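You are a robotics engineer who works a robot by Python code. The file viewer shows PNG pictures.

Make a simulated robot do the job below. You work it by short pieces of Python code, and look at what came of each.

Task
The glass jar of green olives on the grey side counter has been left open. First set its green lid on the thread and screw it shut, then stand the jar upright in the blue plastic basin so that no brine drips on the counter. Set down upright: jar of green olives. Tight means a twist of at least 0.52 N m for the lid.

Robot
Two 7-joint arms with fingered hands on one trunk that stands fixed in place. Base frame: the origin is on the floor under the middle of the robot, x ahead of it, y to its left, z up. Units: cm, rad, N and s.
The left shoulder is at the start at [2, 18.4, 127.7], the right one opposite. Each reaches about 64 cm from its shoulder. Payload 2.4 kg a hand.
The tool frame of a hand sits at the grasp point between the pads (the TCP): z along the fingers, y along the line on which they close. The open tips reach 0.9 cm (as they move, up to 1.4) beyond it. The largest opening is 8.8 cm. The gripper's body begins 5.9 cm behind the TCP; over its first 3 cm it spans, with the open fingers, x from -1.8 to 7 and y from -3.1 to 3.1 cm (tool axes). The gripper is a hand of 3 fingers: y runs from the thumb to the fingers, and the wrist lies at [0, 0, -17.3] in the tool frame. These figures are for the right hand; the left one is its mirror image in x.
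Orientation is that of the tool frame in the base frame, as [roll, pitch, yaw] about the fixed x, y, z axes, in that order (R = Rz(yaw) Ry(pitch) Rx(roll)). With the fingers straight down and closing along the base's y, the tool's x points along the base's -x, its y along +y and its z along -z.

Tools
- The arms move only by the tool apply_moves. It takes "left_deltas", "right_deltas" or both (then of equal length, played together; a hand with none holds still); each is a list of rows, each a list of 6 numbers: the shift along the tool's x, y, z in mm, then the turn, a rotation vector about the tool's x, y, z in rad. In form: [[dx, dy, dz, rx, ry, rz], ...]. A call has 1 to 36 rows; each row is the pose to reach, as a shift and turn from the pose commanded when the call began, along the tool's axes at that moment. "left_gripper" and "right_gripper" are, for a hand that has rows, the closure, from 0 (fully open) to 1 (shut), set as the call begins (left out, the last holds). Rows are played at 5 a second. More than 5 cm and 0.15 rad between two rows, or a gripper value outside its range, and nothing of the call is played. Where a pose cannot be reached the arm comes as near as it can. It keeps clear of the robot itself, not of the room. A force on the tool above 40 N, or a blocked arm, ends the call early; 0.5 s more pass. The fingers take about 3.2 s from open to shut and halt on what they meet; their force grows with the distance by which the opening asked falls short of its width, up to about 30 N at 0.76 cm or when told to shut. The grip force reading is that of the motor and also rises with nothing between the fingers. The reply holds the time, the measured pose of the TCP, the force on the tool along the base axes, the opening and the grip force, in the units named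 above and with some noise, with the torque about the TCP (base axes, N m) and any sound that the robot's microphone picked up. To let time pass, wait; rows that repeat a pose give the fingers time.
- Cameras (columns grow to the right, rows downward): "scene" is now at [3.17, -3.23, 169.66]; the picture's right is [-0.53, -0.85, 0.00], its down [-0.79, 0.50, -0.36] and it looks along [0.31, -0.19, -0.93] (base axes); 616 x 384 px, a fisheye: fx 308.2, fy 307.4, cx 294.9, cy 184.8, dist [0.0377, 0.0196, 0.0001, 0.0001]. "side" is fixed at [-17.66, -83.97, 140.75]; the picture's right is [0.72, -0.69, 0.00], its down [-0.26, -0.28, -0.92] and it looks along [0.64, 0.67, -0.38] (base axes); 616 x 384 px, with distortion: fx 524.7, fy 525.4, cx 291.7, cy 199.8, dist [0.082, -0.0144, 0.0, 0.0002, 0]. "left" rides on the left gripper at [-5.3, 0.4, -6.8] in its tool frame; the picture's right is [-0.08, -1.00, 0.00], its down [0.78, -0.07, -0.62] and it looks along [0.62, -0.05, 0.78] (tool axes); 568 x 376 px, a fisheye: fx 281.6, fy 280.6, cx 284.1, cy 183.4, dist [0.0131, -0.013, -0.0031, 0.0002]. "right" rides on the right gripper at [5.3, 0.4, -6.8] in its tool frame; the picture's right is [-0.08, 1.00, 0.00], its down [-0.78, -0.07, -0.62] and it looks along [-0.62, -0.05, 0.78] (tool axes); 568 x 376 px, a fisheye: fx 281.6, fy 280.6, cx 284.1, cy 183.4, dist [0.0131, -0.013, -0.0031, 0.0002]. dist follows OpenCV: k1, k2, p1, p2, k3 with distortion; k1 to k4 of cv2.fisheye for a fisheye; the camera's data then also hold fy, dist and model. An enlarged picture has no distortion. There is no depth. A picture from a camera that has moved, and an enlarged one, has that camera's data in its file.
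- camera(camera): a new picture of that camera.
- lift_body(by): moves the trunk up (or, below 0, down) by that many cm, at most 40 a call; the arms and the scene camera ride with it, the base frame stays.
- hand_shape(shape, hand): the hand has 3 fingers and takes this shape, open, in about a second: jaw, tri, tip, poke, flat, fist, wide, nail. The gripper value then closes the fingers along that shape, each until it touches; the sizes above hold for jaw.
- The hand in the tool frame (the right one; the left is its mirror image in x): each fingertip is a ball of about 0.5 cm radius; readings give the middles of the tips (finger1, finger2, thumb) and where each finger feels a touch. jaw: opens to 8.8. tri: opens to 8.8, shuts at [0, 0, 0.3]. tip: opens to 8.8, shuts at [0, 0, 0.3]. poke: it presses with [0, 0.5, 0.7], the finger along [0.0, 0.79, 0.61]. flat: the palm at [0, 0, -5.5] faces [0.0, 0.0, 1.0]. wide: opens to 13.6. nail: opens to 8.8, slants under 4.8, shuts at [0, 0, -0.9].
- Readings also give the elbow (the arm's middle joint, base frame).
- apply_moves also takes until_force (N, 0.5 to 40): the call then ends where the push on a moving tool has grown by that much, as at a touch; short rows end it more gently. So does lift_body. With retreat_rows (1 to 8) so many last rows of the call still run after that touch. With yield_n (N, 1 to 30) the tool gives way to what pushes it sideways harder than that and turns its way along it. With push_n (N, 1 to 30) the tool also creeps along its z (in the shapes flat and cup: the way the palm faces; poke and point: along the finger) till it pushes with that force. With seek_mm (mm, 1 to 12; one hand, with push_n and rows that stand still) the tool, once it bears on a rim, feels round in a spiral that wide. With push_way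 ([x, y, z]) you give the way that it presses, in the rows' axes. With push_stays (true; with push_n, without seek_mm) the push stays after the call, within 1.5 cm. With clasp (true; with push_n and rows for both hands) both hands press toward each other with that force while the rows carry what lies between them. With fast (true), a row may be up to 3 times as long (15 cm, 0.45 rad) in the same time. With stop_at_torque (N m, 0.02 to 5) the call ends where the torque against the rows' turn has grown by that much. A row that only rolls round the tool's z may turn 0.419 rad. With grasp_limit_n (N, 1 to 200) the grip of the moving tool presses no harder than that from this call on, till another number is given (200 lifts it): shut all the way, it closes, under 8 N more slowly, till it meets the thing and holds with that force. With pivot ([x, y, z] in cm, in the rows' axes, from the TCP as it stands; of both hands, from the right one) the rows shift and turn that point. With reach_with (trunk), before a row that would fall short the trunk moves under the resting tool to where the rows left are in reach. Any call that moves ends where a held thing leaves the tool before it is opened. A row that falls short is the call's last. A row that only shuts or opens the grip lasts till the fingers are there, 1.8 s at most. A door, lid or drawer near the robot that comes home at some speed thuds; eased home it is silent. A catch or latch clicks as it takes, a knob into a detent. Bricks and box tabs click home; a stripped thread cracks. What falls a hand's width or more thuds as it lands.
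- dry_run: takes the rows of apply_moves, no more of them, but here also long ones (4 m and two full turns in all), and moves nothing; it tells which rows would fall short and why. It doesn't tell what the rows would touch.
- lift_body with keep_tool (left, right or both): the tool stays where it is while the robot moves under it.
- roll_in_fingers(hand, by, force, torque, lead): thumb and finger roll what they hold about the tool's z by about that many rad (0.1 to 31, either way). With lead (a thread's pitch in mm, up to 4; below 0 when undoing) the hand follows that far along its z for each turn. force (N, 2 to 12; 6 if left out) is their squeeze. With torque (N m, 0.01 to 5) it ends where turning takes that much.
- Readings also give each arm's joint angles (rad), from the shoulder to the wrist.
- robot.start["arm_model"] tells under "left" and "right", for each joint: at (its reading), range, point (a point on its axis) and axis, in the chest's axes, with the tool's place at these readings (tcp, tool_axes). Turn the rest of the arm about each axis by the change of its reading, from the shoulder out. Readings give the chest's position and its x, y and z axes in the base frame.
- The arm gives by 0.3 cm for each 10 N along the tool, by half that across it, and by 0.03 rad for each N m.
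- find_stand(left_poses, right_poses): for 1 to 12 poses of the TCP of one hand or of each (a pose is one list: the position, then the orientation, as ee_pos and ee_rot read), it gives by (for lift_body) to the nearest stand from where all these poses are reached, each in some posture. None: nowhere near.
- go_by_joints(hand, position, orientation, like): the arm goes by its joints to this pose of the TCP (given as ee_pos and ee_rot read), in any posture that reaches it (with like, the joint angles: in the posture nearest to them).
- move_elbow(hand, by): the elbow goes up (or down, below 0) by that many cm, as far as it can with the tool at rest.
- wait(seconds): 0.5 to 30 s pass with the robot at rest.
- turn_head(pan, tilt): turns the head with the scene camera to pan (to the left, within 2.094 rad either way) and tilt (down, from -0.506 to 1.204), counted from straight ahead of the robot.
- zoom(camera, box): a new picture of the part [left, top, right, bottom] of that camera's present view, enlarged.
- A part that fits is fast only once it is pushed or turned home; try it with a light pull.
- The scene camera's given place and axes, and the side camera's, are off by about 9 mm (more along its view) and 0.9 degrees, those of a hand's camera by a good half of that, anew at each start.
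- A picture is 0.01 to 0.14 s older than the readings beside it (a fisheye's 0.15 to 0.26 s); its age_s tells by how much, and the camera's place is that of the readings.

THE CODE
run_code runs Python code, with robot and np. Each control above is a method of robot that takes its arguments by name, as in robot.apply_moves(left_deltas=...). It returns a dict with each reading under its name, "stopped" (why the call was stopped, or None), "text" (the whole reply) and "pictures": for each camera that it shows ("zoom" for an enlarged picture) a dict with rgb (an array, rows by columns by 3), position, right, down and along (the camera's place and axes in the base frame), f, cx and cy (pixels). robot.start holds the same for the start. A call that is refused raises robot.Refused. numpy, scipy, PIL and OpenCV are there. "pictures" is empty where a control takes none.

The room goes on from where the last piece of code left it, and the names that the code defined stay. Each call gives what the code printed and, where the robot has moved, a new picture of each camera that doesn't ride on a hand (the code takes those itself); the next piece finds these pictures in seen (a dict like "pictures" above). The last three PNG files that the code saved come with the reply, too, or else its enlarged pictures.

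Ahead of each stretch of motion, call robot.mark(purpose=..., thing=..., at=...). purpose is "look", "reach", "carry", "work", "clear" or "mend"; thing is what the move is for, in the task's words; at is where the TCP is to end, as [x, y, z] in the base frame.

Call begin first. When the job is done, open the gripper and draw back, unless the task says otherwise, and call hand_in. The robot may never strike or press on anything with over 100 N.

Request:
begin()

```text
The code runs in /workdir/runs/start0.
time_s: 0.0
left_ee_pos: [32.66, -1.89, 125.55]
left_ee_rot: [-3.141, 0.002, -3.141]
left_wrist_force: [-0.1, 0.7, 0.0]
left_torque: [0.02, 0.01, -0.01]
left_finger_gap: 8.79
left_finger_force: 0.1
left_shape: jaw
left_fingertips: [[-0.79, 4.97, 0.33], [0.81, 4.87, 0.33], [0.0, -5.01, 0.27]]
left_joint angles: [2.168, 0.073, 1.374, 1.309, 2.18, 1.599, -0.387]
left_elbow: [22.19, 17.59, 140.99]
right_ee_pos: [19.65, -28.6, 126.09]
right_ee_rot: [3.14, 0.001, -3.141]
right_wrist_force: [0.5, 0.9, 0.2]
right_torque: [0.01, 0.01, -0.03]
right_finger_gap: 8.8
right_finger_force: 0.2
right_shape: jaw
right_fingertips: [[0.8, 5.01, 0.42], [-0.9, 5.01, 0.35], [0.03, -4.93, 0.31]]
right_joint angles: [2.951, -0.41, -0.86, 2.197, -2.695, 1.173, 0.525]
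right_elbow: [7.79, -10.57, 149.84]
trunk travel left (down, up): [-49.1, 33.9]
chest position: [0.04, 0.08, 127.73]
chest axes: [[1.0, 0.0, -0.0002], [0.0, 1.0, 0.0], [0.0002, 0.0, 1.0]]
head pan, tilt: [-0.562, 1.201]
at 0 s; pictures: scene, side
```

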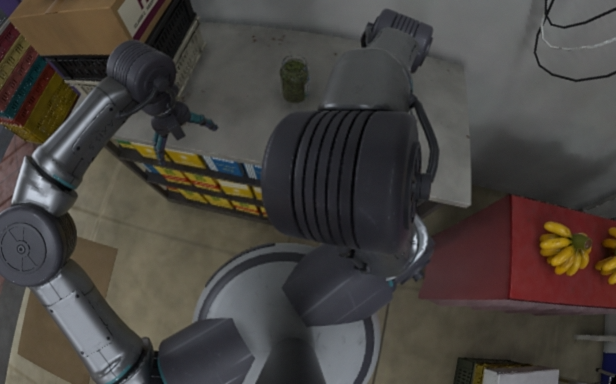

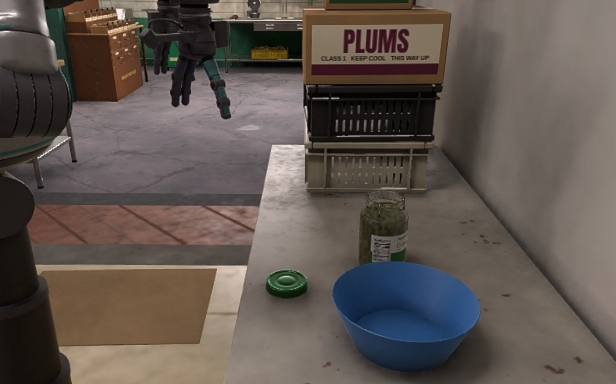

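```python
import json
print(robot.start.keys())
print(robot.start['text'])
print(json.dumps(robot.start['arm_model'],default=str))
for k,p in robot.start['pictures'].items():
    print(k,{a:b for a,b in p.items() if a!='rgb'})
from PIL import Image
def save(p,name,s=1):
    im=Image.fromarray(p['rgb'] if isinstance(p,dict) else p)
    if s!=1: im=im.resize((int(im.width*s),int(im.height*s)),Image.LANCZOS)
    im.save(name)
L0=robot.camera(camera='left')['pictures']['left']; R0=robot.camera(camera='right')['pictures']['right']
save(L0,'l.png',2); save(R0,'r.png',2)
Z0=robot.zoom(camera='side',box=[250,170,500,384])['pictures']['zoom']
save(Z0,'z.png')
for p in (L0,R0,Z0): print({a:b for a,b in p.items() if a!='rgb'},p['rgb'].shape)
```

```text
dict_keys(['stopped', 'text', 'time_s', 'left_ee_pos', 'left_ee_rot', 'left_wrist_force', 'left_torque', 'left_finger_gap', 'left_finger_force', 'left_shape', 'left_fingertips', 'left_joint angles', 'left_elbow', 'right_ee_pos', 'right_ee_rot', 'right_wrist_force', 'right_torque', 'right_finger_gap', 'right_finger_force', 'right_shape', 'right_fingertips', 'right_joint angles', 'right_elbow', 'trunk travel left (down, up)', 'chest position', 'chest axes', 'head pan, tilt', 'pictures', 'arm_model'])
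time_s: 0.0
left_ee_pos: [32.66, -1.89, 125.55]
left_ee_rot: [-3.141, 0.002, -3.141]
left_wrist_force: [-0.1, 0.7, 0.0]
left_torque: [0.02, 0.01, -0.01]
left_finger_gap: 8.79
left_finger_force: 0.1
left_shape: jaw
left_fingertips: [[-0.79, 4.97, 0.33], [0.81, 4.87, 0.33], [0.0, -5.01, 0.27]]
left_joint angles: [2.168, 0.073, 1.374, 1.309, 2.18, 1.599, -0.387]
left_elbow: [22.19, 17.59, 140.99]
right_ee_pos: [19.65, -28.6, 126.09]
right_ee_rot: [3.14, 0.001, -3.141]
right_wrist_force: [0.5, 0.9, 0.2]
right_torque: [0.01, 0.01, -0.03]
right_finger_gap: 8.8
right_finger_force: 0.2
right_shape: jaw
right_fingertips: [[0.8, 5.01, 0.42], [-0.9, 5.01, 0.35], [0.03, -4.93, 0.31]]
right_joint angles: [2.951, -0.41, -0.86, 2.197, -2.695, 1.173, 0.525]
right_elbow: [7.79, -10.57, 149.84]
trunk travel left (down, up): [-49.1, 33.9]
chest position: [0.04, 0.08, 127.73]
chest axes: [[1.0, 0.0, -0.0002], [0.0, 1.0, 0.0], [0.0002, 0.0, 1.0]]
head pan, tilt: [-0.562, 1.201]
{"left": {"at": [2.16718, 0.074, 1.37375, 1.3083, 2.17922, 1.59855, -0.38711], "range": [[-1.15192, 2.96706], [-0.40143, 2.56563], [-2.56563, 2.56563], [0.03491, 2.51327], [-2.86234, 2.86234], [-2.00713, 2.00713], [-3.00197, 3.00197]], "point": [[1.97, 12.32, 0.02], [1.97, 18.44, 0.02], [7.89, 18.97, 4.04], [22.15, 17.65, 13.11], [26.8, 11.96, 14.81], [32.47, -1.93, 15.24], [32.48, -1.93, 9.74]], "axis": [[0.0, -1.0, 0.0], [-0.5619, 0.0, 0.8272], [-0.825, -0.074, -0.5603], [0.539, 0.1952, -0.8194], [-0.3783, 0.9253, -0.0284], [0.9256, 0.3785, 0.0014], [-0.0016, 0.0, 1.0]], "slides": [false, false, false, false, false, false, false], "tcp": [32.5, -1.93, -2.07], "tool_axes": [[-1.0, -0.0011, -0.0016], [-0.0011, 1.0, 0.0], [0.0016, 0.0, -1.0]]}, "right": {"at": [2.95118, -0.40998, -0.86115, 2.19685, -2.69461, 1.17338, 0.52622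], "range": [[-1.15192, 2.96706], [-0.40143, 2.56563], [-2.56563, 2.56563], [0.03491, 2.51327], [-2.86234, 2.86234], [-2.00713, 2.00713], [-3.00197, 3.00197]], "point": [[1.97, -12.31, 0.02], [1.97, -18.43, 0.02], [3.22, -15.57, 6.49], [7.95, -10.72, 22.02], [12.66, -16.57, 21.47], [19.61, -28.54, 15.66], [19.61, -28.54, 10.16]], "axis": [[0.0, -1.0, 0.0], [0.982, 0.0, -0.1891], [0.1735, 0.3986, 0.9006], [0.6958, 0.5976, -0.3985], [0.4632, -0.7973, -0.3869], [0.8647, 0.5022, 0.0001], [0.0002, 0.0, -1.0]], "slides": [false, false, false, false, false, false, false], "tcp": [19.62, -28.54, -1.65], "tool_axes": [[-1.0, 0.0, -0.0002], [0.0, 1.0, 0.0], [0.0002, 0.0, -1.0]]}}
scene {'position': array([  3.17,  -3.23, 169.66]), 'right': array([-5.327e-01, -8.463e-01,  1.000e-04]), 'down': array([-0.7889,  0.4965, -0.3622]), 'along': array([ 0.3065, -0.193 , -0.9321]), 'f': 308.2, 'cx': 294.9, 'cy': 184.8, 'fy': 307.4, 'dist': array([0.0377, 0.0196, 0.0001, 0.0001]), 'model': 'fisheye', 'age_s': 0.232}
right {'position': array([ 14.37, -28.13, 133.03]), 'right': array([ 8.420e-02,  9.965e-01, -7.000e-04]), 'down': array([ 0.7811, -0.0656,  0.6209]), 'along': array([ 0.6187, -0.0528, -0.7839]), 'f': 281.6, 'cx': 284.1, 'cy': 183.4, 'fy': 280.6, 'dist': array([ 0.0131, -0.013 , -0.0031,  0.0002]), 'model': 'fisheye', 'age_s': 0.181}
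left {'position': array([ 37.84,  -1.43, 132.36]), 'right': array([ 8.520e-02, -9.963e-01, -3.000e-04]), 'down': array([-0.7809, -0.067 ,  0.6211]), 'along': array([-0.6189, -0.0528, -0.7837]), 'f': 281.6, 'cx': 284.1, 'cy': 183.4, 'fy': 280.6, 'dist': array([ 0.0131, -0.013 , -0.0031,  0.0002]), 'model': 'fisheye', 'age_s': 0.229}
side {'position': array([-17.66, -83.97, 140.75]), 'right': array([ 0.7232, -0.6907,  0.    ]), 'down': array([-0.2638, -0.2762, -0.9242]), 'along': array([ 0.6383,  0.6683, -0.3819]), 'f': 524.7, 'cx': 291.7, 'cy': 199.8, 'fy': 525.4, 'dist': array([ 0.082 , -0.0144,  0.    ,  0.0002,  0.    ]), 'model': 'radial', 'age_s': 0.074}
{'position': array([ 37.84,  -1.43, 132.36]), 'right': array([ 8.520e-02, -9.963e-01, -3.000e-04]), 'down': array([-0.7809, -0.067 ,  0.6211]), 'along': array([-0.6189, -0.0528, -0.7837]), 'f': 281.6, 'cx': 284.1, 'cy': 183.4, 'fy': 280.6, 'dist': array([ 0.0131, -0.013 , -0.0031,  0.0002]), 'model': 'fisheye', 'age_s': 0.229} (376, 568, 3)
{'position': array([ 14.37, -28.13, 133.03]), 'right': array([ 8.420e-02,  9.965e-01, -7.000e-04]), 'down': array([ 0.7811, -0.0656,  0.6209]), 'along': array([ 0.6187, -0.0528, -0.7839]), 'f': 281.6, 'cx': 284.1, 'cy': 183.4, 'fy': 280.6, 'dist': array([ 0.0131, -0.013 , -0.0031,  0.0002]), 'model': 'fisheye', 'age_s': 0.181} (376, 568, 3)
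{'position': array([-17.66, -83.97, 140.75]), 'right': array([ 0.7232, -0.6907,  0.    ]), 'down': array([-0.2638, -0.2762, -0.9242]), 'along': array([ 0.6383,  0.6683, -0.3819]), 'f': 953.9, 'cx': 158.9, 'cy': 53.9, 'age_s': 0.074} (385, 616, 3)
at 0 s; pictures: l.png, r.png, z.png
```

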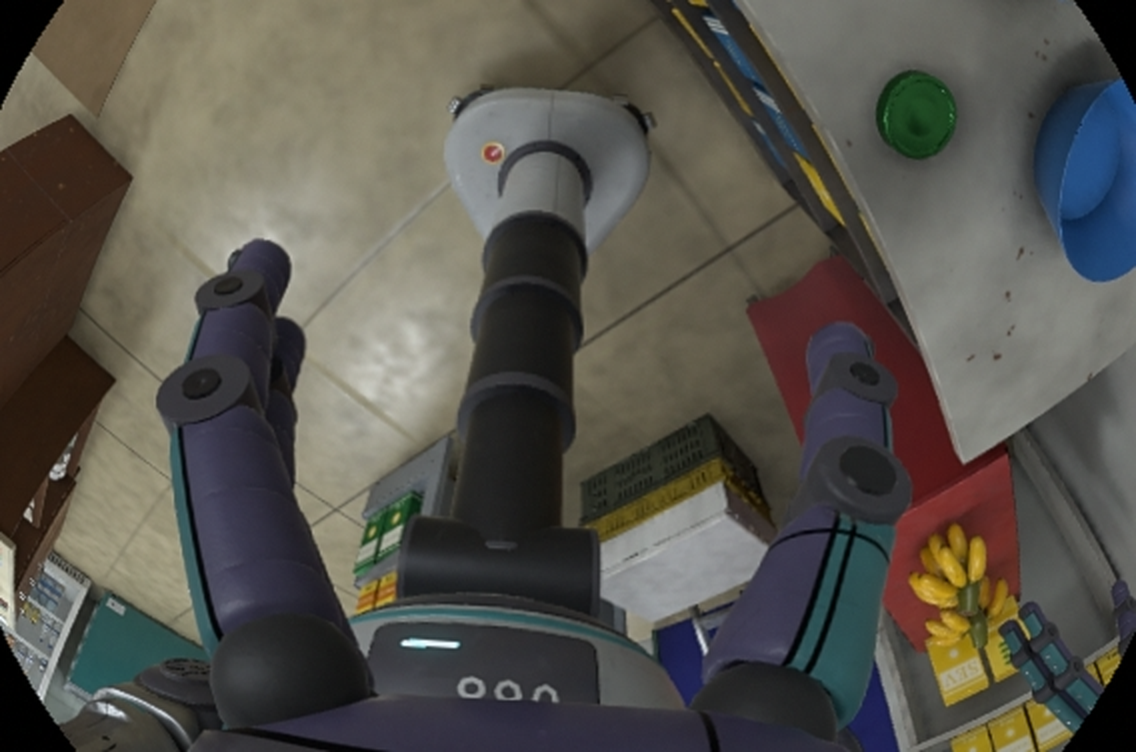

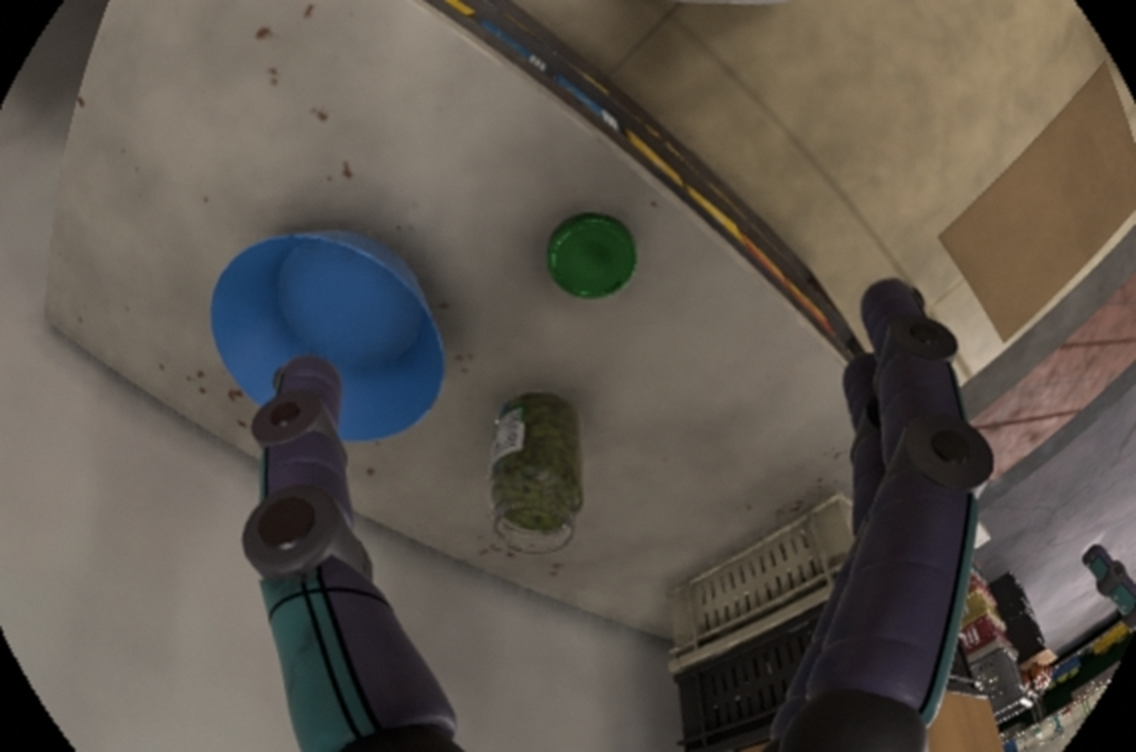

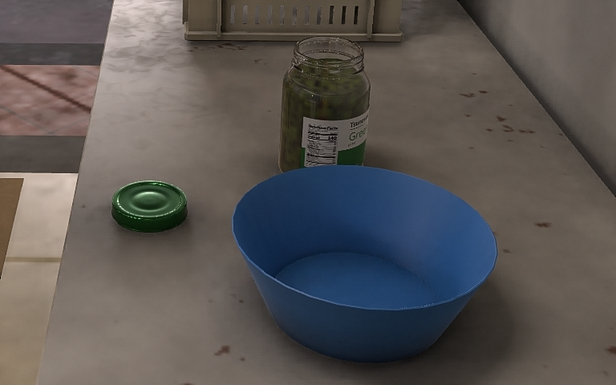

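```python
import cv2
from scipy.spatial.transform import Rotation as Rot
from scipy.optimize import least_squares
def axes(p): return np.array([p['right'],p['down'],p['along']],float)
def ray(p,u,v):
    x=(u-p['cx'])/p['f']; y=(v-p['cy'])/p.get('fy',p['f'])
    m=p.get('model')
    if m=='fisheye':
        td=np.hypot(x,y); th=td; k=p['dist']
        for i in range(20): th=td/(1+k[0]*th**2+k[1]*th**4+k[2]*th**6+k[3]*th**8)
        d=np.array([x/td*np.sin(th),y/td*np.sin(th),np.cos(th)])
    elif m=='radial':
        q=cv2.undistortPoints(np.array([[[x,y]]],float),np.eye(3),np.array(p['dist'],float))[0,0]
        d=np.array([q[0],q[1],1])
    else: d=np.array([x,y,1.])
    d=axes(p).T@d
    return np.array(p['position'],float),d/np.linalg.norm(d)
def proj(p,P):
    P=np.atleast_2d(P); c=(P-p['position'])@axes(p).T
    m=p.get('model')
    if m=='fisheye':
        r=np.hypot(c[:,0],c[:,1]); th=np.arctan2(r,c[:,2]); k=p['dist']
        td=th*(1+k[0]*th**2+k[1]*th**4+k[2]*th**6+k[3]*th**8)
        x=c[:,0]/r*td;y=c[:,1]/r*td
    else:
        x=c[:,0]/c[:,2];y=c[:,1]/c[:,2]
        if m=='radial':
            k=p['dist'];r2=x*x+y*y;s=1+k[0]*r2+k[1]*r2**2+k[4]*r2**3
            x,y=x*s+2*k[2]*x*y+k[3]*(r2+2*x*x),y*s+k[2]*(r2+2*y*y)+2*k[3]*x*y
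    return np.c_[x*p['f']+p['cx'],y*p.get('fy',p['f'])+p['cy']]
def tri(rays):
    A=np.zeros((3,3));b=np.zeros(3)
    for o,d in rays:
        M=np.eye(3)-np.outer(d,d);A+=M;b+=M@o
    P=np.linalg.solve(A,b)
    return P,[round(float(np.linalg.norm(np.cross(P-o,d))),2) for o,d in rays]
def onz(p,u,v,z):
    o,d=ray(p,u,v);return o+d*(z-o[2])/d[2]
S0=robot.start['pictures']['scene'];D0=robot.start['pictures']['side']
print('lid',tri([ray(L0,458.5,57.5),ray(R0,296,127.5),ray(Z0,149.5,198)]))
print('jar mouth',tri([ray(R0,266.5,262),ray(Z0,329,48),ray(S0,294,66)]))
Zl=robot.zoom(camera='side',box=[236,252,338,316])['pictures']['zoom']
Zj=robot.zoom(camera='side',box=[312,180,456,270])['pictures']['zoom']
Sj=robot.zoom(camera='scene',box=[243,48,345,112])['pictures']['zoom']
Rj=robot.zoom(camera='right',box=[200,188,336,284])['pictures']['zoom']
Rl=robot.zoom(camera='right',box=[249,96,343,159])['pictures']['zoom']
Ll=robot.zoom(camera='left',box=[411,26,505,89])['pictures']['zoom']
def cat(ps,name,s=1.5):
    ims=[Image.fromarray(p['rgb'] if isinstance(p,dict) else p) for p in ps]
    W=sum(i.width for i in ims);H=max(i.height for i in ims)
    o=Image.new('RGB',(W,H));x=0
    for i in ims:o.paste(i,(x,0));x+=i.width
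    o.resize((int(W*s),int(H*s)),Image.LANCZOS).save(name)
cat([Zl,Zj],'a.png',1);cat([Sj,Rj],'b.png',1);cat([Rl,Ll],'c.png',1)
for p in (Zl,Zj,Sj,Rj,Rl,Ll): print({a:b for a,b in p.items() if a!='rgb'},p['rgb'].shape)
```

```text
lid (array([ 34.17969512, -27.95195819,  94.56889505]), [0.3, 0.15, 0.4])
jar mouth (array([ 52.67062641, -34.25418812, 106.33732147]), [0.78, 0.26, 0.84])
{'position': array([-17.66, -83.97, 140.75]), 'right': array([ 0.7232, -0.6907,  0.    ]), 'down': array([-0.2638, -0.2762, -0.9242]), 'along': array([ 0.6383,  0.6683, -0.3819]), 'f': 3172.7, 'cx': 336.1, 'cy': -314.5, 'age_s': 0.074} (385, 616, 3)
{'position': array([-17.66, -83.97, 140.75]), 'right': array([ 0.7232, -0.6907,  0.    ]), 'down': array([-0.2638, -0.2762, -0.9242]), 'along': array([ 0.6383,  0.6683, -0.3819]), 'f': 2249.8, 'cx': -84.9, 'cy': 84.7, 'age_s': 0.074} (385, 616, 3)
{'position': array([  3.17,  -3.23, 169.66]), 'right': array([-5.327e-01, -8.463e-01,  1.000e-04]), 'down': array([-0.7889,  0.4965, -0.3622]), 'along': array([ 0.3065, -0.193 , -0.9321]), 'f': 1736.5, 'cx': 313.3, 'cy': 930.8, 'age_s': 0.232} (616, 616, 3)
{'position': array([ 14.37, -28.13, 133.03]), 'right': array([ 8.420e-02,  9.965e-01, -7.000e-04]), 'down': array([ 0.7811, -0.0656,  0.6209]), 'along': array([ 0.6187, -0.0528, -0.7839]), 'f': 1100.3, 'cx': 353.7, 'cy': 62.4, 'age_s': 0.181} (568, 568, 3)
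{'position': array([ 14.37, -28.13, 133.03]), 'right': array([ 8.420e-02,  9.965e-01, -7.000e-04]), 'down': array([ 0.7811, -0.0656,  0.6209]), 'along': array([ 0.6187, -0.0528, -0.7839]), 'f': 1629.9, 'cx': 210.7, 'cy': 620.9, 'age_s': 0.181} (568, 568, 3)
{'position': array([ 37.84,  -1.43, 132.36]), 'right': array([ 8.520e-02, -9.963e-01, -3.000e-04]), 'down': array([-0.7809, -0.067 ,  0.6211]), 'along': array([-0.6189, -0.0528, -0.7837]), 'f': 844.0, 'cx': -425.0, 'cy': 797.4, 'age_s': 0.229} (568, 568, 3)
at 0 s; pictures: a.png, b.png, c.png
```

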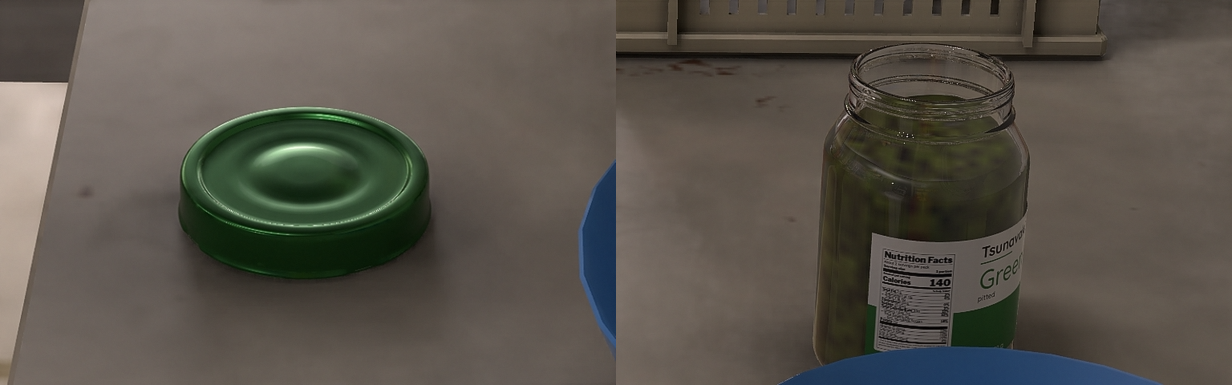

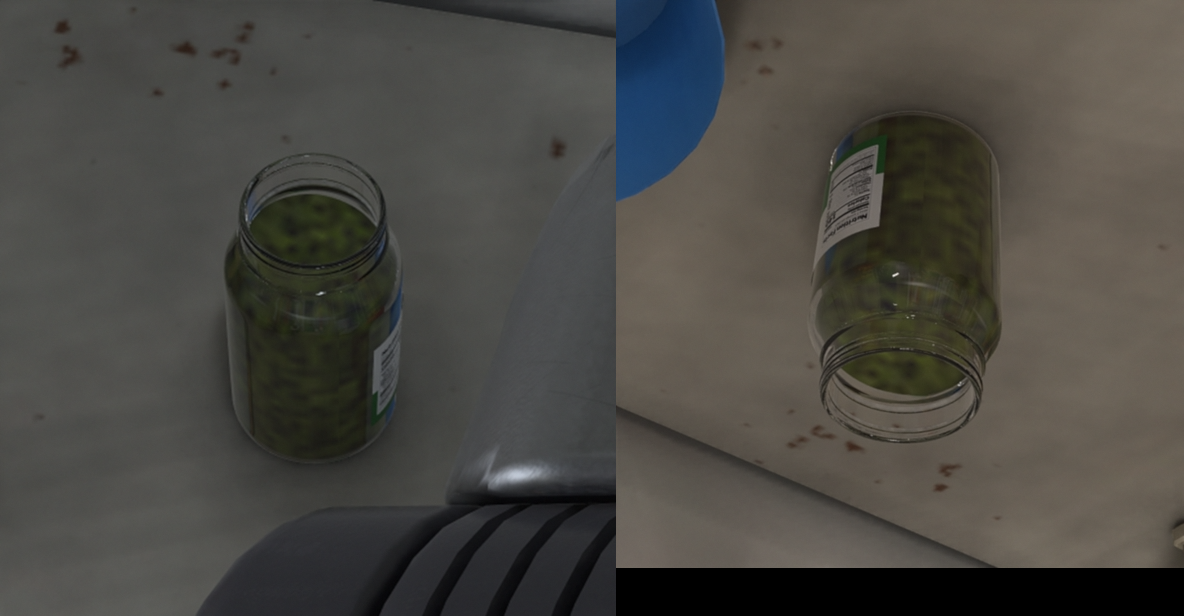

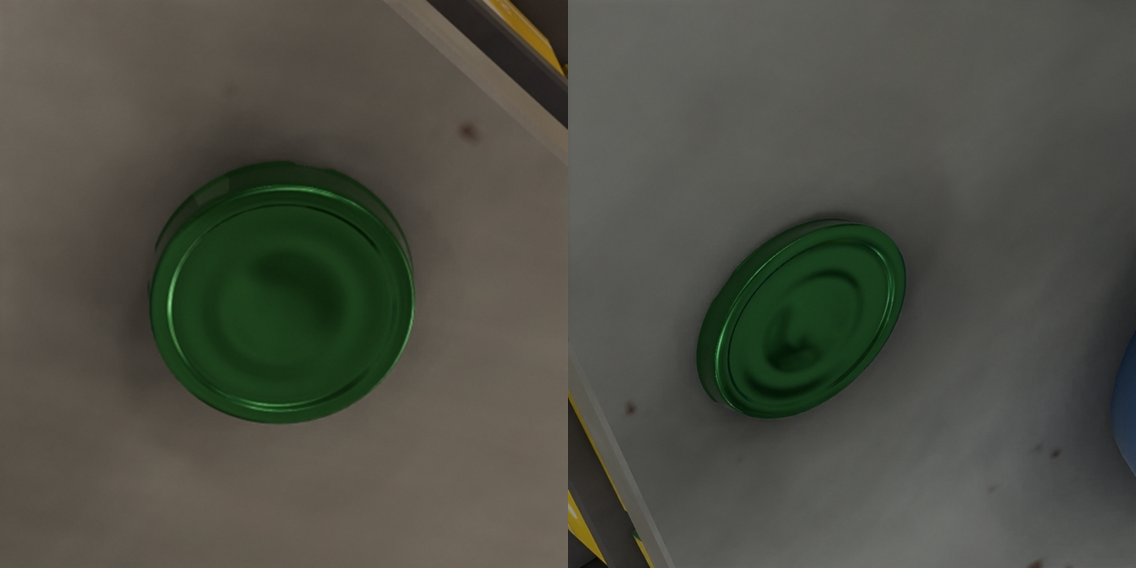

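```python
def ortho(p,z,x0=10,x1=80,y0=-75,y1=5,s=8):
    xs=np.arange(x1,x0,-1/s);ys=np.arange(y1,y0,-1/s)
    X,Y=np.meshgrid(xs,ys,indexing='ij')
    P=np.c_[X.ravel(),Y.ravel(),np.full(X.size,z)]
    uv=proj(p,P).astype(np.float32)
    im=cv2.remap(p['rgb'],uv[:,0].reshape(X.shape),uv[:,1].reshape(X.shape),cv2.INTER_CUBIC)
    im=np.clip(im*1.4,0,255).astype(np.uint8)
    for x in range(int(np.ceil(x0/10))*10,int(x1)+1,10):
        for y in range(int(np.ceil(y0/10))*10,int(y1)+1,10):
            c=(int((y1-y)*s),int((x1-x)*s))
            cv2.drawMarker(im,c,(255,255,0),cv2.MARKER_CROSS,6,1)
            cv2.putText(im,f'{x},{y}',(c[0]+3,c[1]-3),cv2.FONT_HERSHEY_PLAIN,0.7,(255,255,0))
    return im
cat([ortho(R0,93.2),ortho(D0,93.2)],'a.png',1);cat([ortho(S0,93.2),ortho(L0,93.2)],'b.png',1)
print('lid',tri([ray(Zl,304.5,168),ray(Rl,282,303),ray(Ll,241,320)]))
print('spot',tri([ray(Zl,85,191),ray(Rl,468,131),ray(Ll,63,409)]))
print('mouth',tri([ray(Zj,315.5,74),ray(Sj,312,210),ray(Rj,285.5,395)]))
print(robot.find_stand(right_poses=[[52.7,-34.3,106,np.pi,0,np.pi]])['text'])
```

```text
lid (array([ 34.30360215, -28.05373884,  94.68211848]), [0.17, 0.08, 0.12])
spot (array([ 30.40961169, -23.16968704,  93.53449969]), [0.18, 0.14, 0.2])
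mouth (array([ 52.89447492, -34.38201238, 106.6656185 ]), [0.65, 1.22, 0.58])
by: None
at 0 s; pictures: scene, side, a.png, b.png
```

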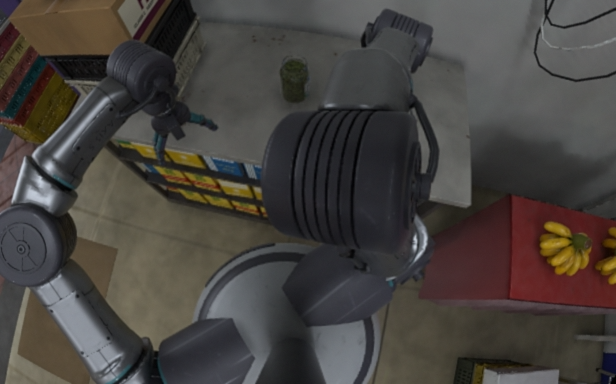

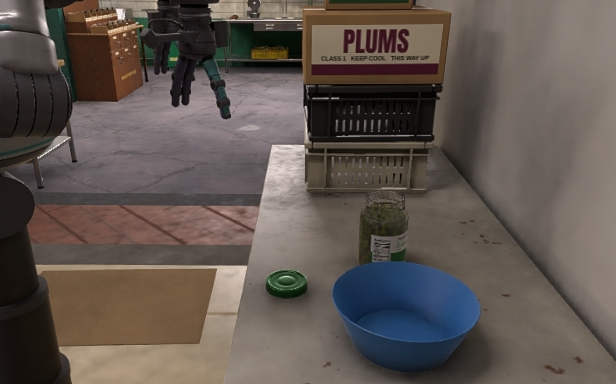

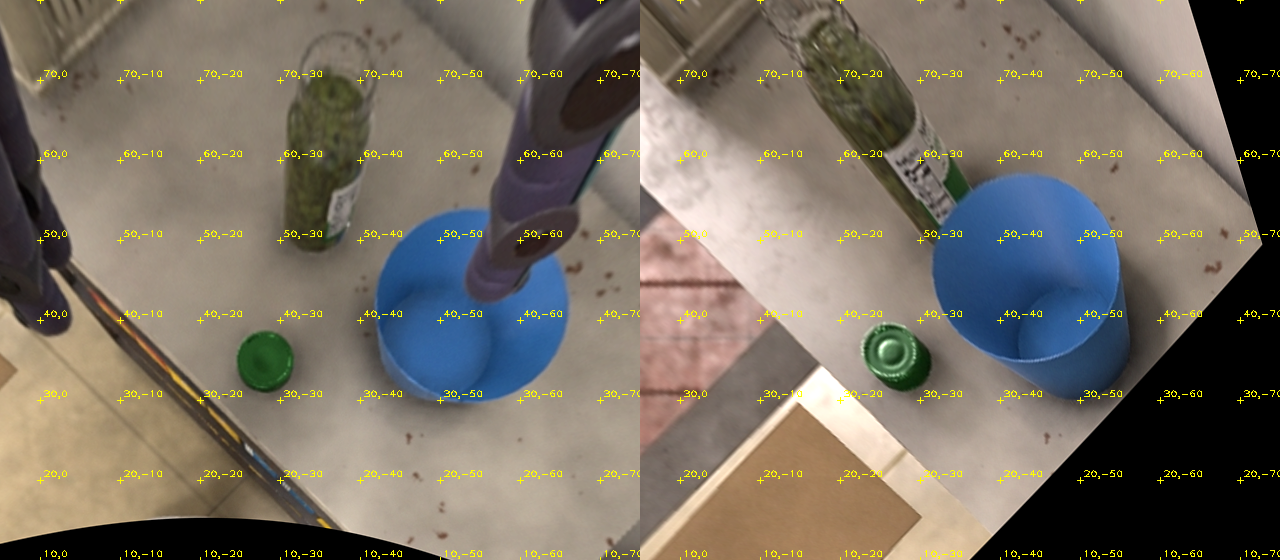

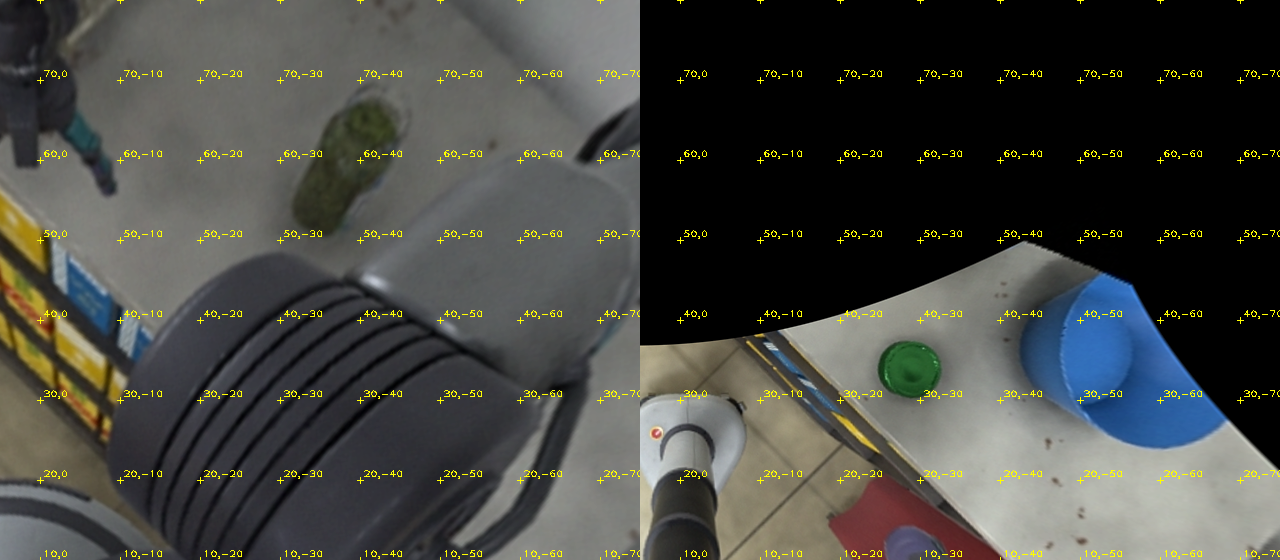

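```python
Zh=robot.zoom(camera='side',box=[100,0,300,125])['pictures']['zoom']
Sh=robot.zoom(camera='scene',box=[110,60,230,180])['pictures']['zoom']
cat([Zh,Sh],'a.png',1)
AM=robot.start['arm_model']
def fk(h,q,chest=np.array([0.04,0.08,127.73])):
    m=AM[h];R=np.eye(3);t=np.zeros(3);pts=[]
    for i in range(7):
        a=np.array(m['axis'][i]);a=a/np.linalg.norm(a);p=np.array(m['point'][i])
        pts.append(R@p+t+chest)
        Ri=Rot.from_rotvec(a*(q[i]-m['at'][i])).as_matrix()
        t=t+R@(p-Ri@p);R=R@Ri
    return R@np.array(m['tcp'])+t+chest,R@np.array(m['tool_axes']).T,np.array(pts)
for e in (0.035,0.2,0.3,0.4,0.5,0.7,1.0):
    q=np.array(AM['right']['at']);q[3]=e
    _,_,pts=fk('right',q);print(e,np.linalg.norm(pts[5]-pts[1]))
def eul(R): return Rot.from_matrix(R).as_euler('xyz')
def mat(e): return Rot.from_euler('xyz',e).as_matrix()
def Rz(a): return Rot.from_rotvec([0,0,a]).as_matrix()
def Ry(a): return Rot.from_rotvec([0,a,0]).as_matrix()
DOWN=np.diag([-1.,1,-1])
def ori(head,tilt): return Rz(np.radians(head))@Ry(-np.radians(tilt))@DOWN
def pose(p,R): return [float(x) for x in list(p)+list(eul(R))]
print(ori(-17,40))
for t in (25,30,35,40,45):
    print('jar',t,robot.find_stand(right_poses=[pose([52.9,-34.4,105.3],ori(-17,t))])['text'])
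for p in ([36.5,-49.5],[35.8,-48.8],[35,-48.1]):
    print('basin',p,robot.find_stand(right_poses=[pose(p+[106.3],DOWN),pose(p+[116],DOWN)])['text'])
for t in (90,80,70,60):
    print('left',t,robot.find_stand(left_poses=[pose([42.5,-19.5,98.5],ori(-43,t))])['text'])
```

```text
0.035 46.07792260258991
0.2 46.28745815000957
0.3 46.26145421065193
0.4 46.120004306647
0.5 45.8634636862249
0.7 45.00797527469984
1.0 42.88696668950076
[[-0.73257194  0.2923717   0.61470085]
 [ 0.22396972  0.95630476 -0.18793291]
 [-0.64278761  0.         -0.76604444]]
jar 25 by: None
jar 30 by: None
jar 35 by: -10.0
jar 40 by: -10.0
jar 45 by: -10.0
basin [36.5, -49.5] by: None
basin [35.8, -48.8] by: None
basin [35, -48.1] by: None
code4:30: UserWarning: Gimbal lock detected. Setting third angle to zero since it is not possible to uniquely determine all angles.
  print('left',t,robot.find_stand(left_poses=[pose([42.5,-19.5,98.5],ori(-43,t))])['text'])
left 90 by: -30.0
left 80 by: -20.0
left 70 by: -20.0
left 60 by: -20.0
at 0 s; pictures: scene, side, a.png
```

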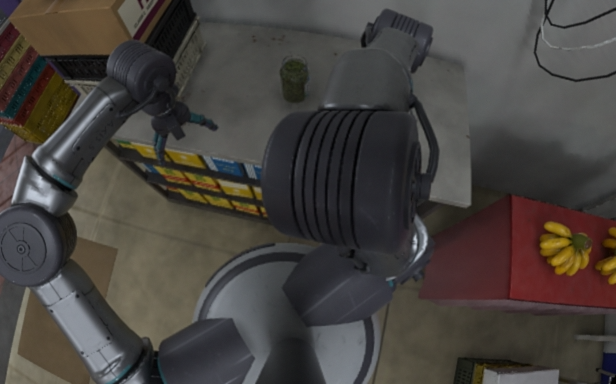

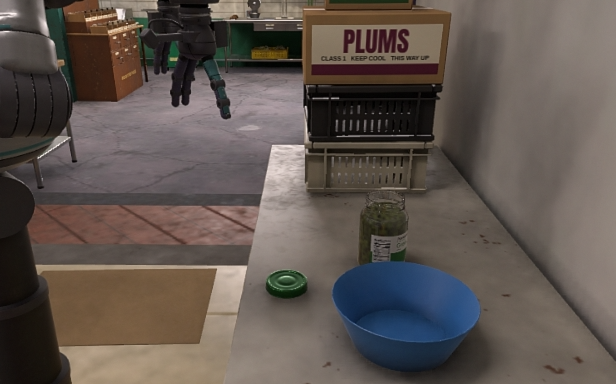

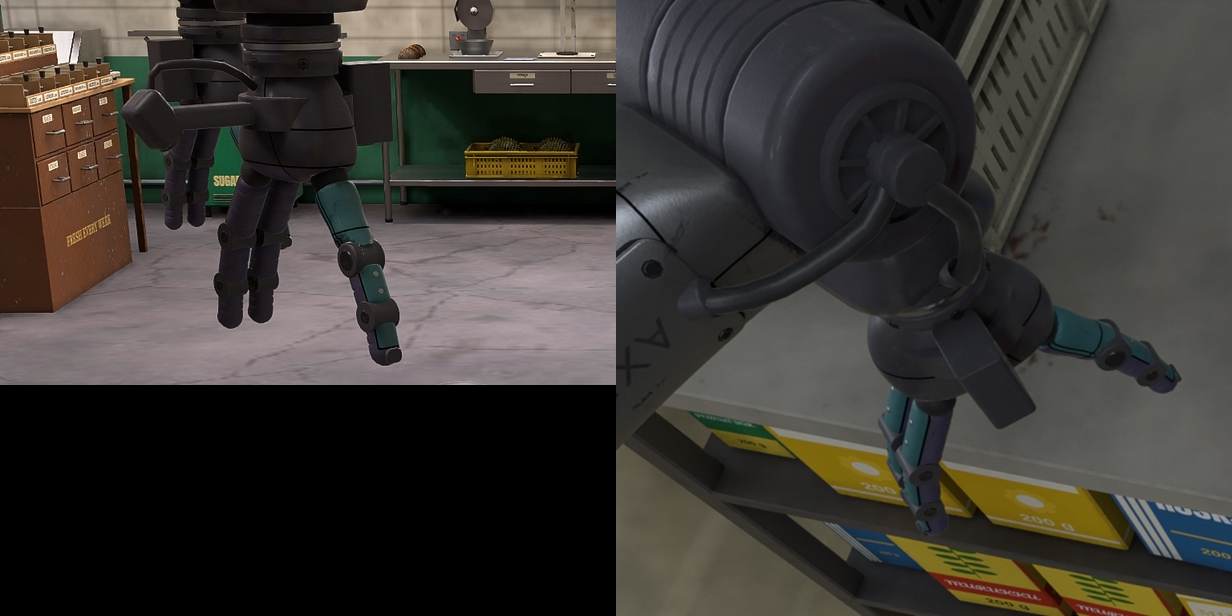

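```python
import warnings; warnings.filterwarnings('ignore')
from scipy.spatial.transform import Slerp
from scipy.interpolate import CubicSpline
st=robot.start
CMD={h:[np.array(st[h+'_ee_pos'],float),DOWN.copy()] for h in ('left','right')}
# finger geometry in the tool frame
Rr=mat(st['right_ee_rot']);pr=np.array(st['right_ee_pos'])
for (u,v,x) in [(283,523,.72),(284,414,.62),(948,452,1.5),(927,340,1.4)]:
    o,d=ray(R0,u/2,v/2);o=Rr.T@(o-pr);d=Rr.T@d;print(np.round(o+d*(x-o[0])/d[0],2))
def rows_of(h,poses):
    p0,R0_=CMD[h]
    return [[float(x) for x in np.r_[R0_.T@(np.array(p)-p0)*10,Rot.from_matrix(R0_.T@R).as_rotvec()]] for p,R in poses]
def O(head,tilt,roll=0): return ori(head,tilt)@Rz(np.radians(roll))   # roll>0: clockwise about tool z
def ease(n):
    t=np.arange(1,n+1)/n; a=0.25
    return np.where(t<a,t*t/(2*a),np.where(t>1-a,1-a-(1-t)**2/(2*a),t-a/2))/(1-a)
def bez(ctrl,n):
    # ctrl rows: x,y,z,head,tilt,roll
    out=[]
    for s in ease(n):
        c=np.array(ctrl,float)
        while len(c)>1:c=c[:-1]*(1-s)+c[1:]*s
        out.append((c[0,:3],O(*c[0,3:])))
    return out
def steps(h,poses):
    ps=[CMD[h]]+list(poses)
    return max(np.linalg.norm(a[0]-b[0]) for a,b in zip(ps,ps[1:])).round(2),max(Rot.from_matrix(a[1].T@b[1]).magnitude() for a,b in zip(ps,ps[1:]))
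def dry(**kw):
    try: return robot.dry_run(**{h+'_deltas':rows_of(h,v) for h,v in kw.items()})['text']
    except robot.Refused as e: return 'REFUSED '+str(e)
for dz in (10,13,16,20):
    up=np.array([0,0,dz])
    P=bez([[19.65,-28.6,126.09,0,0,0],[45,-32,113+dz,-17,42,-180]],16)+[(np.array([53.2,-34.5,105.2])+up,O(-17,42,-180)),(np.array([53.2,-34.5,107])+up,O(-17,42,-180)),(np.array([43,-19,105.2])+up,O(-17,42,-180)),(np.array([37,-22,112])+up,O(-17,20,-180)),(np.array([34.3,-28,103])+up,O(-17,0,-180)),(np.array([34.3,-28,94.3])+up,O(-17,0,-180)),(np.array([36,-26,108])+up,O(-17,0,-220)),(np.array([43,-19,109.5])+up,O(-17,0,-265)),(np.array([43,-19,106])+up,O(-17,0,-265))]
    P+=[(np.array([43,-19,106])+up,O(-17,0,-265+a)) for a in (60,120,180,240,280,300,320,340)]
    print(dz,'R',dry(right=P))
    P=bez([[32.66,-1.89,125.55,0,0,0],[36,-12.5,99+dz,-43,88,0]],12)+[(np.array([43,-19,98.5])+up,O(-43,88,0))]
    print(dz,'L',dry(left=P))
```

```text
[ 0.72 -3.11 -3.65]
[ 0.62 -3.93 -1.69]
[ 1.5   3.83 -3.87]
[ 1.4   4.64 -1.96]
10 R right hand would fall short: row 23, 24, 25, 26, 27 (row 23: joint 2, 7 at its end (1 is at the shoulder); short by 1.0 cm and 0.401 rad; another posture of the arm reaches the last pose; with reach_with the robot looks for a place from which the rows are in reach)
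right fingertips at the last pose, as now bent (base frame): [[47.9, -18.3, 115.6], [47.9, -19.9, 115.6], [38.0, -18.8, 115.7]]
10 L every row is in reach
left fingertips at the last pose, as now bent (base frame): [[46.5, -15.7, 109.4], [46.4, -15.6, 107.8], [39.7, -22.9, 108.6]]
13 R right hand would fall short: row 23, 24, 25, 26, 27 (row 23: joint 2, 7 at its end (1 is at the shoulder); short by 1.1 cm and 0.419 rad; another posture of the arm reaches the last pose; with reach_with the robot looks for a place from which the rows are in reach)
right fingertips at the last pose, as now bent (base frame): [[47.9, -18.3, 118.6], [47.9, -19.9, 118.6], [38.0, -18.8, 118.7]]
13 L every row is in reach
left fingertips at the last pose, as now bent (base frame): [[46.5, -15.7, 112.4], [46.4, -15.6, 110.8], [39.7, -22.9, 111.6]]
16 R right hand would fall short: row 23, 24, 25, 26, 27 (row 23: joint 2, 7 at its end (1 is at the shoulder); short by 1.1 cm and 0.454 rad; another posture of the arm reaches the last pose; with reach_with the robot looks for a place from which the rows are in reach)
right fingertips at the last pose, as now bent (base frame): [[47.9, -18.3, 121.6], [47.9, -19.9, 121.6], [38.0, -18.8, 121.7]]
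16 L every row is in reach
left fingertips at the last pose, as now bent (base frame): [[46.5, -15.7, 115.4], [46.4, -15.6, 113.8], [39.7, -22.9, 114.6]]
20 R right hand would fall short: row 23, 24, 26, 27 (row 23: joint 2, 7 at its end (1 is at the shoulder); short by 1.1 cm and 0.454 rad; another posture of the arm reaches the last pose; with reach_with the robot looks for a place from which the rows are in reach)
right fingertips at the last pose, as now bent (base frame): [[47.9, -18.3, 125.6], [47.9, -19.9, 125.6], [38.0, -18.8, 125.7]]
20 L every row is in reach
left fingertips at the last pose, as now bent (base frame): [[46.5, -15.7, 119.4], [46.4, -15.6, 117.8], [39.7, -22.9, 118.6]]
at 0 s; pictures: scene, side
```

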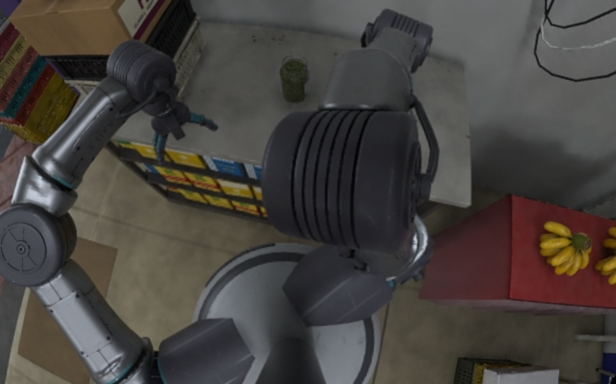

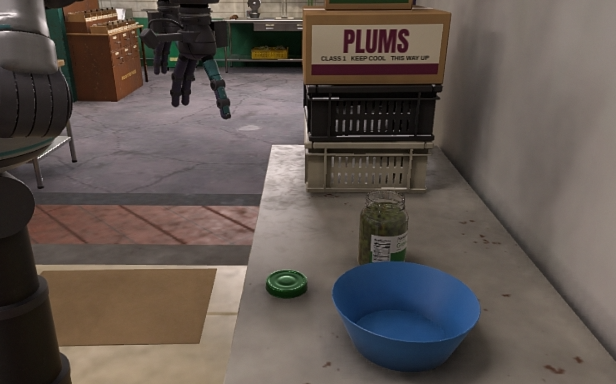

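```python
LOG=[]
def show(r,hs=('left','right')):
    print('t',r['time_s'],'stopped:',r['stopped'])
    for line in r['text'].split('\n'):
        if line.startswith(('chest axes','head pan','time_s','trunk travel')): continue
        if line.startswith('left_') and 'left' not in hs: continue
        if line.startswith('right_') and 'right' not in hs: continue
        print('  ',line)
def move(left=None,right=None,**kw):
    a={}
    for h,v in (('left',left),('right',right)):
        if v is not None: a[h+'_deltas']=rows_of(h,v)
    r=robot.apply_moves(**a,**kw);LOG.append(r)
    for h,v in (('left',left),('right',right)):
        if v is not None:
            if r['stopped'] or 'push_n' in kw or 'yield_n' in kw: CMD[h]=[np.array(r[h+'_ee_pos'],float),mat(r[h+'_ee_rot'])]
            else: CMD[h]=[np.array(v[-1][0],float),v[-1][1]]
    show(r,[h for h,v in (('left',left),('right',right)) if v is not None])
    return r
Rg=O(-17,42,-180);pre=np.array([52.9,-34.4,105.4])-8*Rg[:,2]
robot.mark(purpose='reach',thing='jar of green olives',at=[float(x) for x in pre])
r=robot.lift_body(by=-12);show(r);rR1=r
for h in CMD: CMD[h][0]=CMD[h][0]+[0,0,-12]
R1=robot.camera(camera='right')['pictures']['right'];L1=robot.camera(camera='left')['pictures']['left']
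def zoom_at(cam,p,P,half):
    u,v=proj(p,P)[0];H,W=p['rgb'].shape[:2]
    b=[int(max(0,u-half)),int(max(0,v-half)),int(min(W,u+half)),int(min(H,v+half))]
    return robot.zoom(camera=cam,box=b)['pictures']['zoom']
R1j=zoom_at('right',R1,[52.9,-34.4,100],60);R1l=zoom_at('right',R1,[34.3,-28,94],60)
P=bez([list(CMD['right'][0])+[0,0,0],[36,-30.8,115,-8.5,21,-90],list(pre)+[-17,42,-180]],29)
print(steps('right',P),dry(right=P))
if steps('right',P)[1]<0.15 and dry(right=P).startswith('every'):
    rR2=move(right=P)
    R2=robot.camera(camera='right')['pictures']['right']
    save(R2,'r.png',2);cat([R1j,R1l],'a.png',1)
```

```text
t 2.0 stopped: None
   left_ee_pos: [32.56, -1.88, 113.64]
   left_ee_rot: [-3.141, 0.002, 3.14]
   left_wrist_force: [0.7, -0.1, -1.1]
   left_torque: [0.01, 0.0, 0.01]
   left_finger_gap: 8.79
   left_finger_force: 0.0
   left_shape: jaw
   left_fingertips: [[-0.79, 4.97, 0.33], [0.81, 4.87, 0.33], [0.0, -5.01, 0.27]]
   left_joint angles: [2.168, 0.073, 1.372, 1.309, 2.18, 1.597, -0.387]
   left_elbow: [22.21, 17.53, 129.03]
   right_ee_pos: [19.58, -28.58, 114.03]
   right_ee_rot: [3.14, 0.001, -3.141]
   right_wrist_force: [0.3, 0.9, 0.5]
   right_torque: [-0.03, 0.0, 0.01]
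   right_finger_gap: 8.8
   right_finger_force: 0.2
   right_shape: jaw
   right_fingertips: [[0.8, 5.01, 0.42], [-0.9, 5.01, 0.35], [0.03, -4.93, 0.31]]
   right_joint angles: [2.95, -0.41, -0.86, 2.197, -2.693, 1.173, 0.525]
   right_elbow: [7.99, -10.81, 137.8]
   chest position: [-0.09, -0.02, 115.76]
(np.float64(1.44), 0.13734074108530941) every row is in reach
right fingertips at the last pose, as now bent (base frame): [[47.2, -37.7, 111.5], [46.0, -37.4, 110.5], [49.4, -28.1, 111.1]]
t 8.1 stopped: None
   right_ee_pos: [47.69, -32.79, 111.27]
   right_ee_rot: [-3.14, -0.73, -0.299]
   right_wrist_force: [0.6, -0.6, -0.3]
   right_torque: [-0.02, 0.0, 0.03]
   right_finger_gap: 8.8
   right_finger_force: 0.0
   right_shape: jaw
   right_fingertips: [[0.8, 5.01, 0.42], [-0.9, 5.01, 0.35], [0.03, -4.93, 0.31]]
   right_joint angles: [2.48, 0.026, -0.435, 1.494, -2.435, 0.353, -2.131]
   right_elbow: [18.43, -20.06, 132.97]
   right joints allow a turn about the tool's z of: [5.411, -1.047]
   chest position: [0.04, 0.01, 115.64]
at 8 s; pictures: scene, side, r.png, a.png
```

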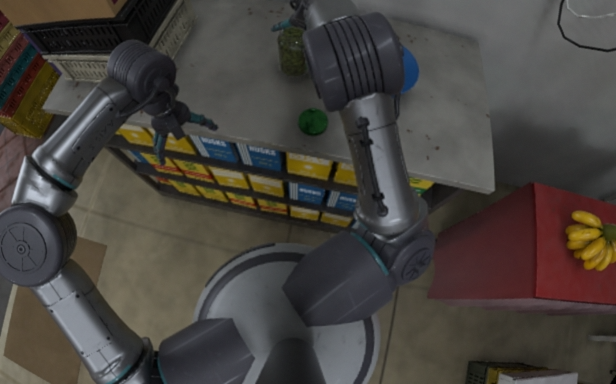

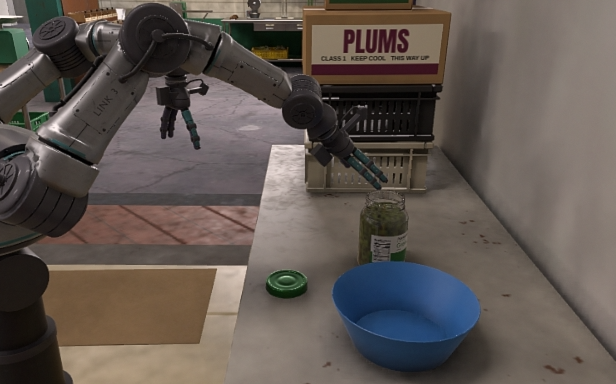

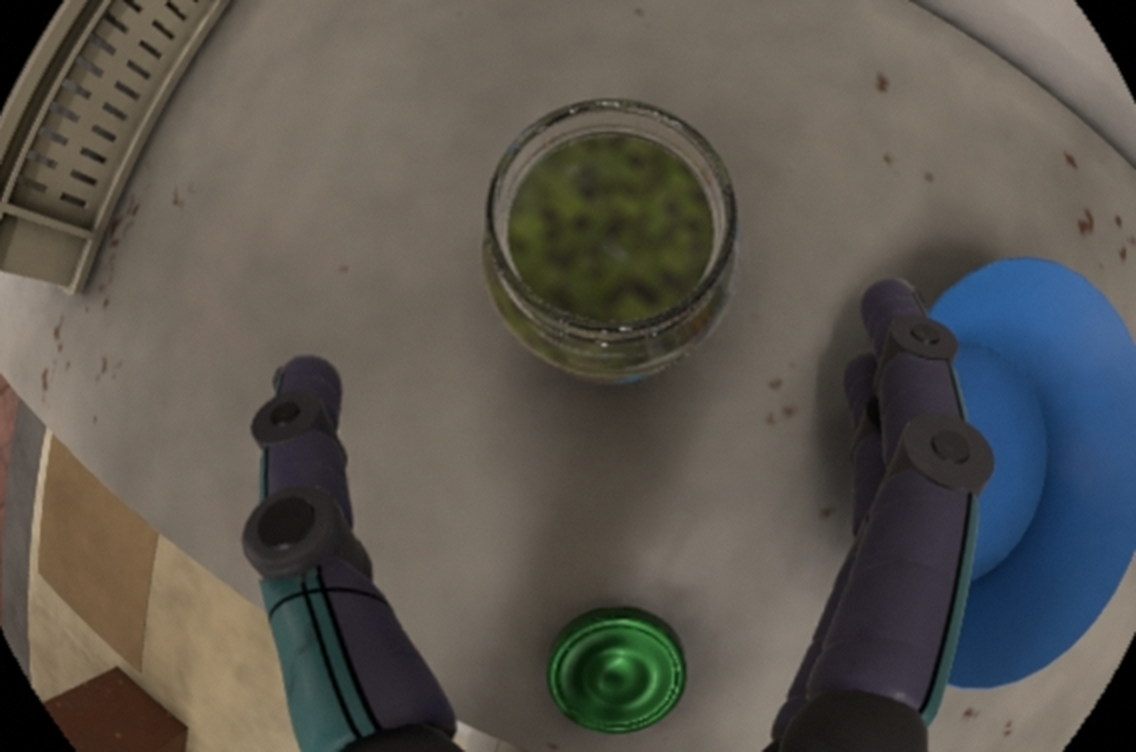

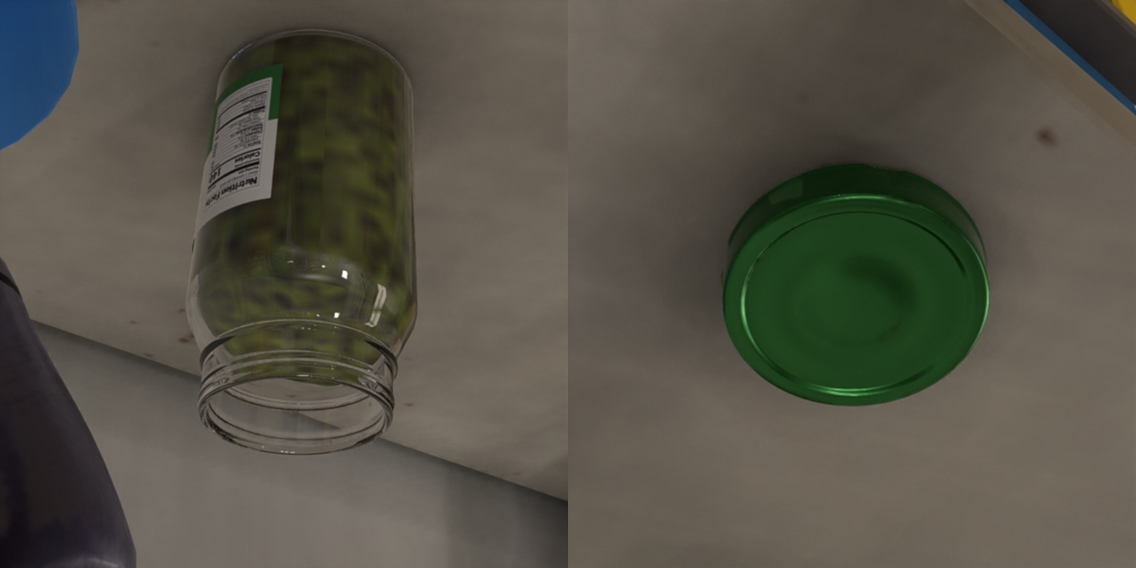

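```python
R2j=zoom_at('right',R2,[52.9,-34.4,105],80);R2l=zoom_at('right',R2,[34.3,-28,94.5],44)
Zh2=robot.zoom(camera='side',box=[310,140,450,228])['pictures']['zoom']
S2=seen['scene'];D2=seen['side']
cat([R2j,R2l],'a.png',1);save(R1,'r.png',2)
def tips(r,h): return np.array(r[h+'_ee_pos'])+np.array(r[h+'_fingertips'])@mat(r[h+'_ee_rot']).T
print(proj(R2,tips(rR2,'right'))*2, proj(Zh2,tips(rR2,'right'))*2)
save(Zh2,'b.png',2)
```

```text
[[866.81405801 293.78908876]
 [847.88034614 376.7972163 ]
 [287.51977699 374.57724619]] [[671.654042   370.17187872]
 [607.94897267 437.62919008]
 [345.25008061 237.97385022]]
at 8 s; pictures: a.png, r.png, b.png
```

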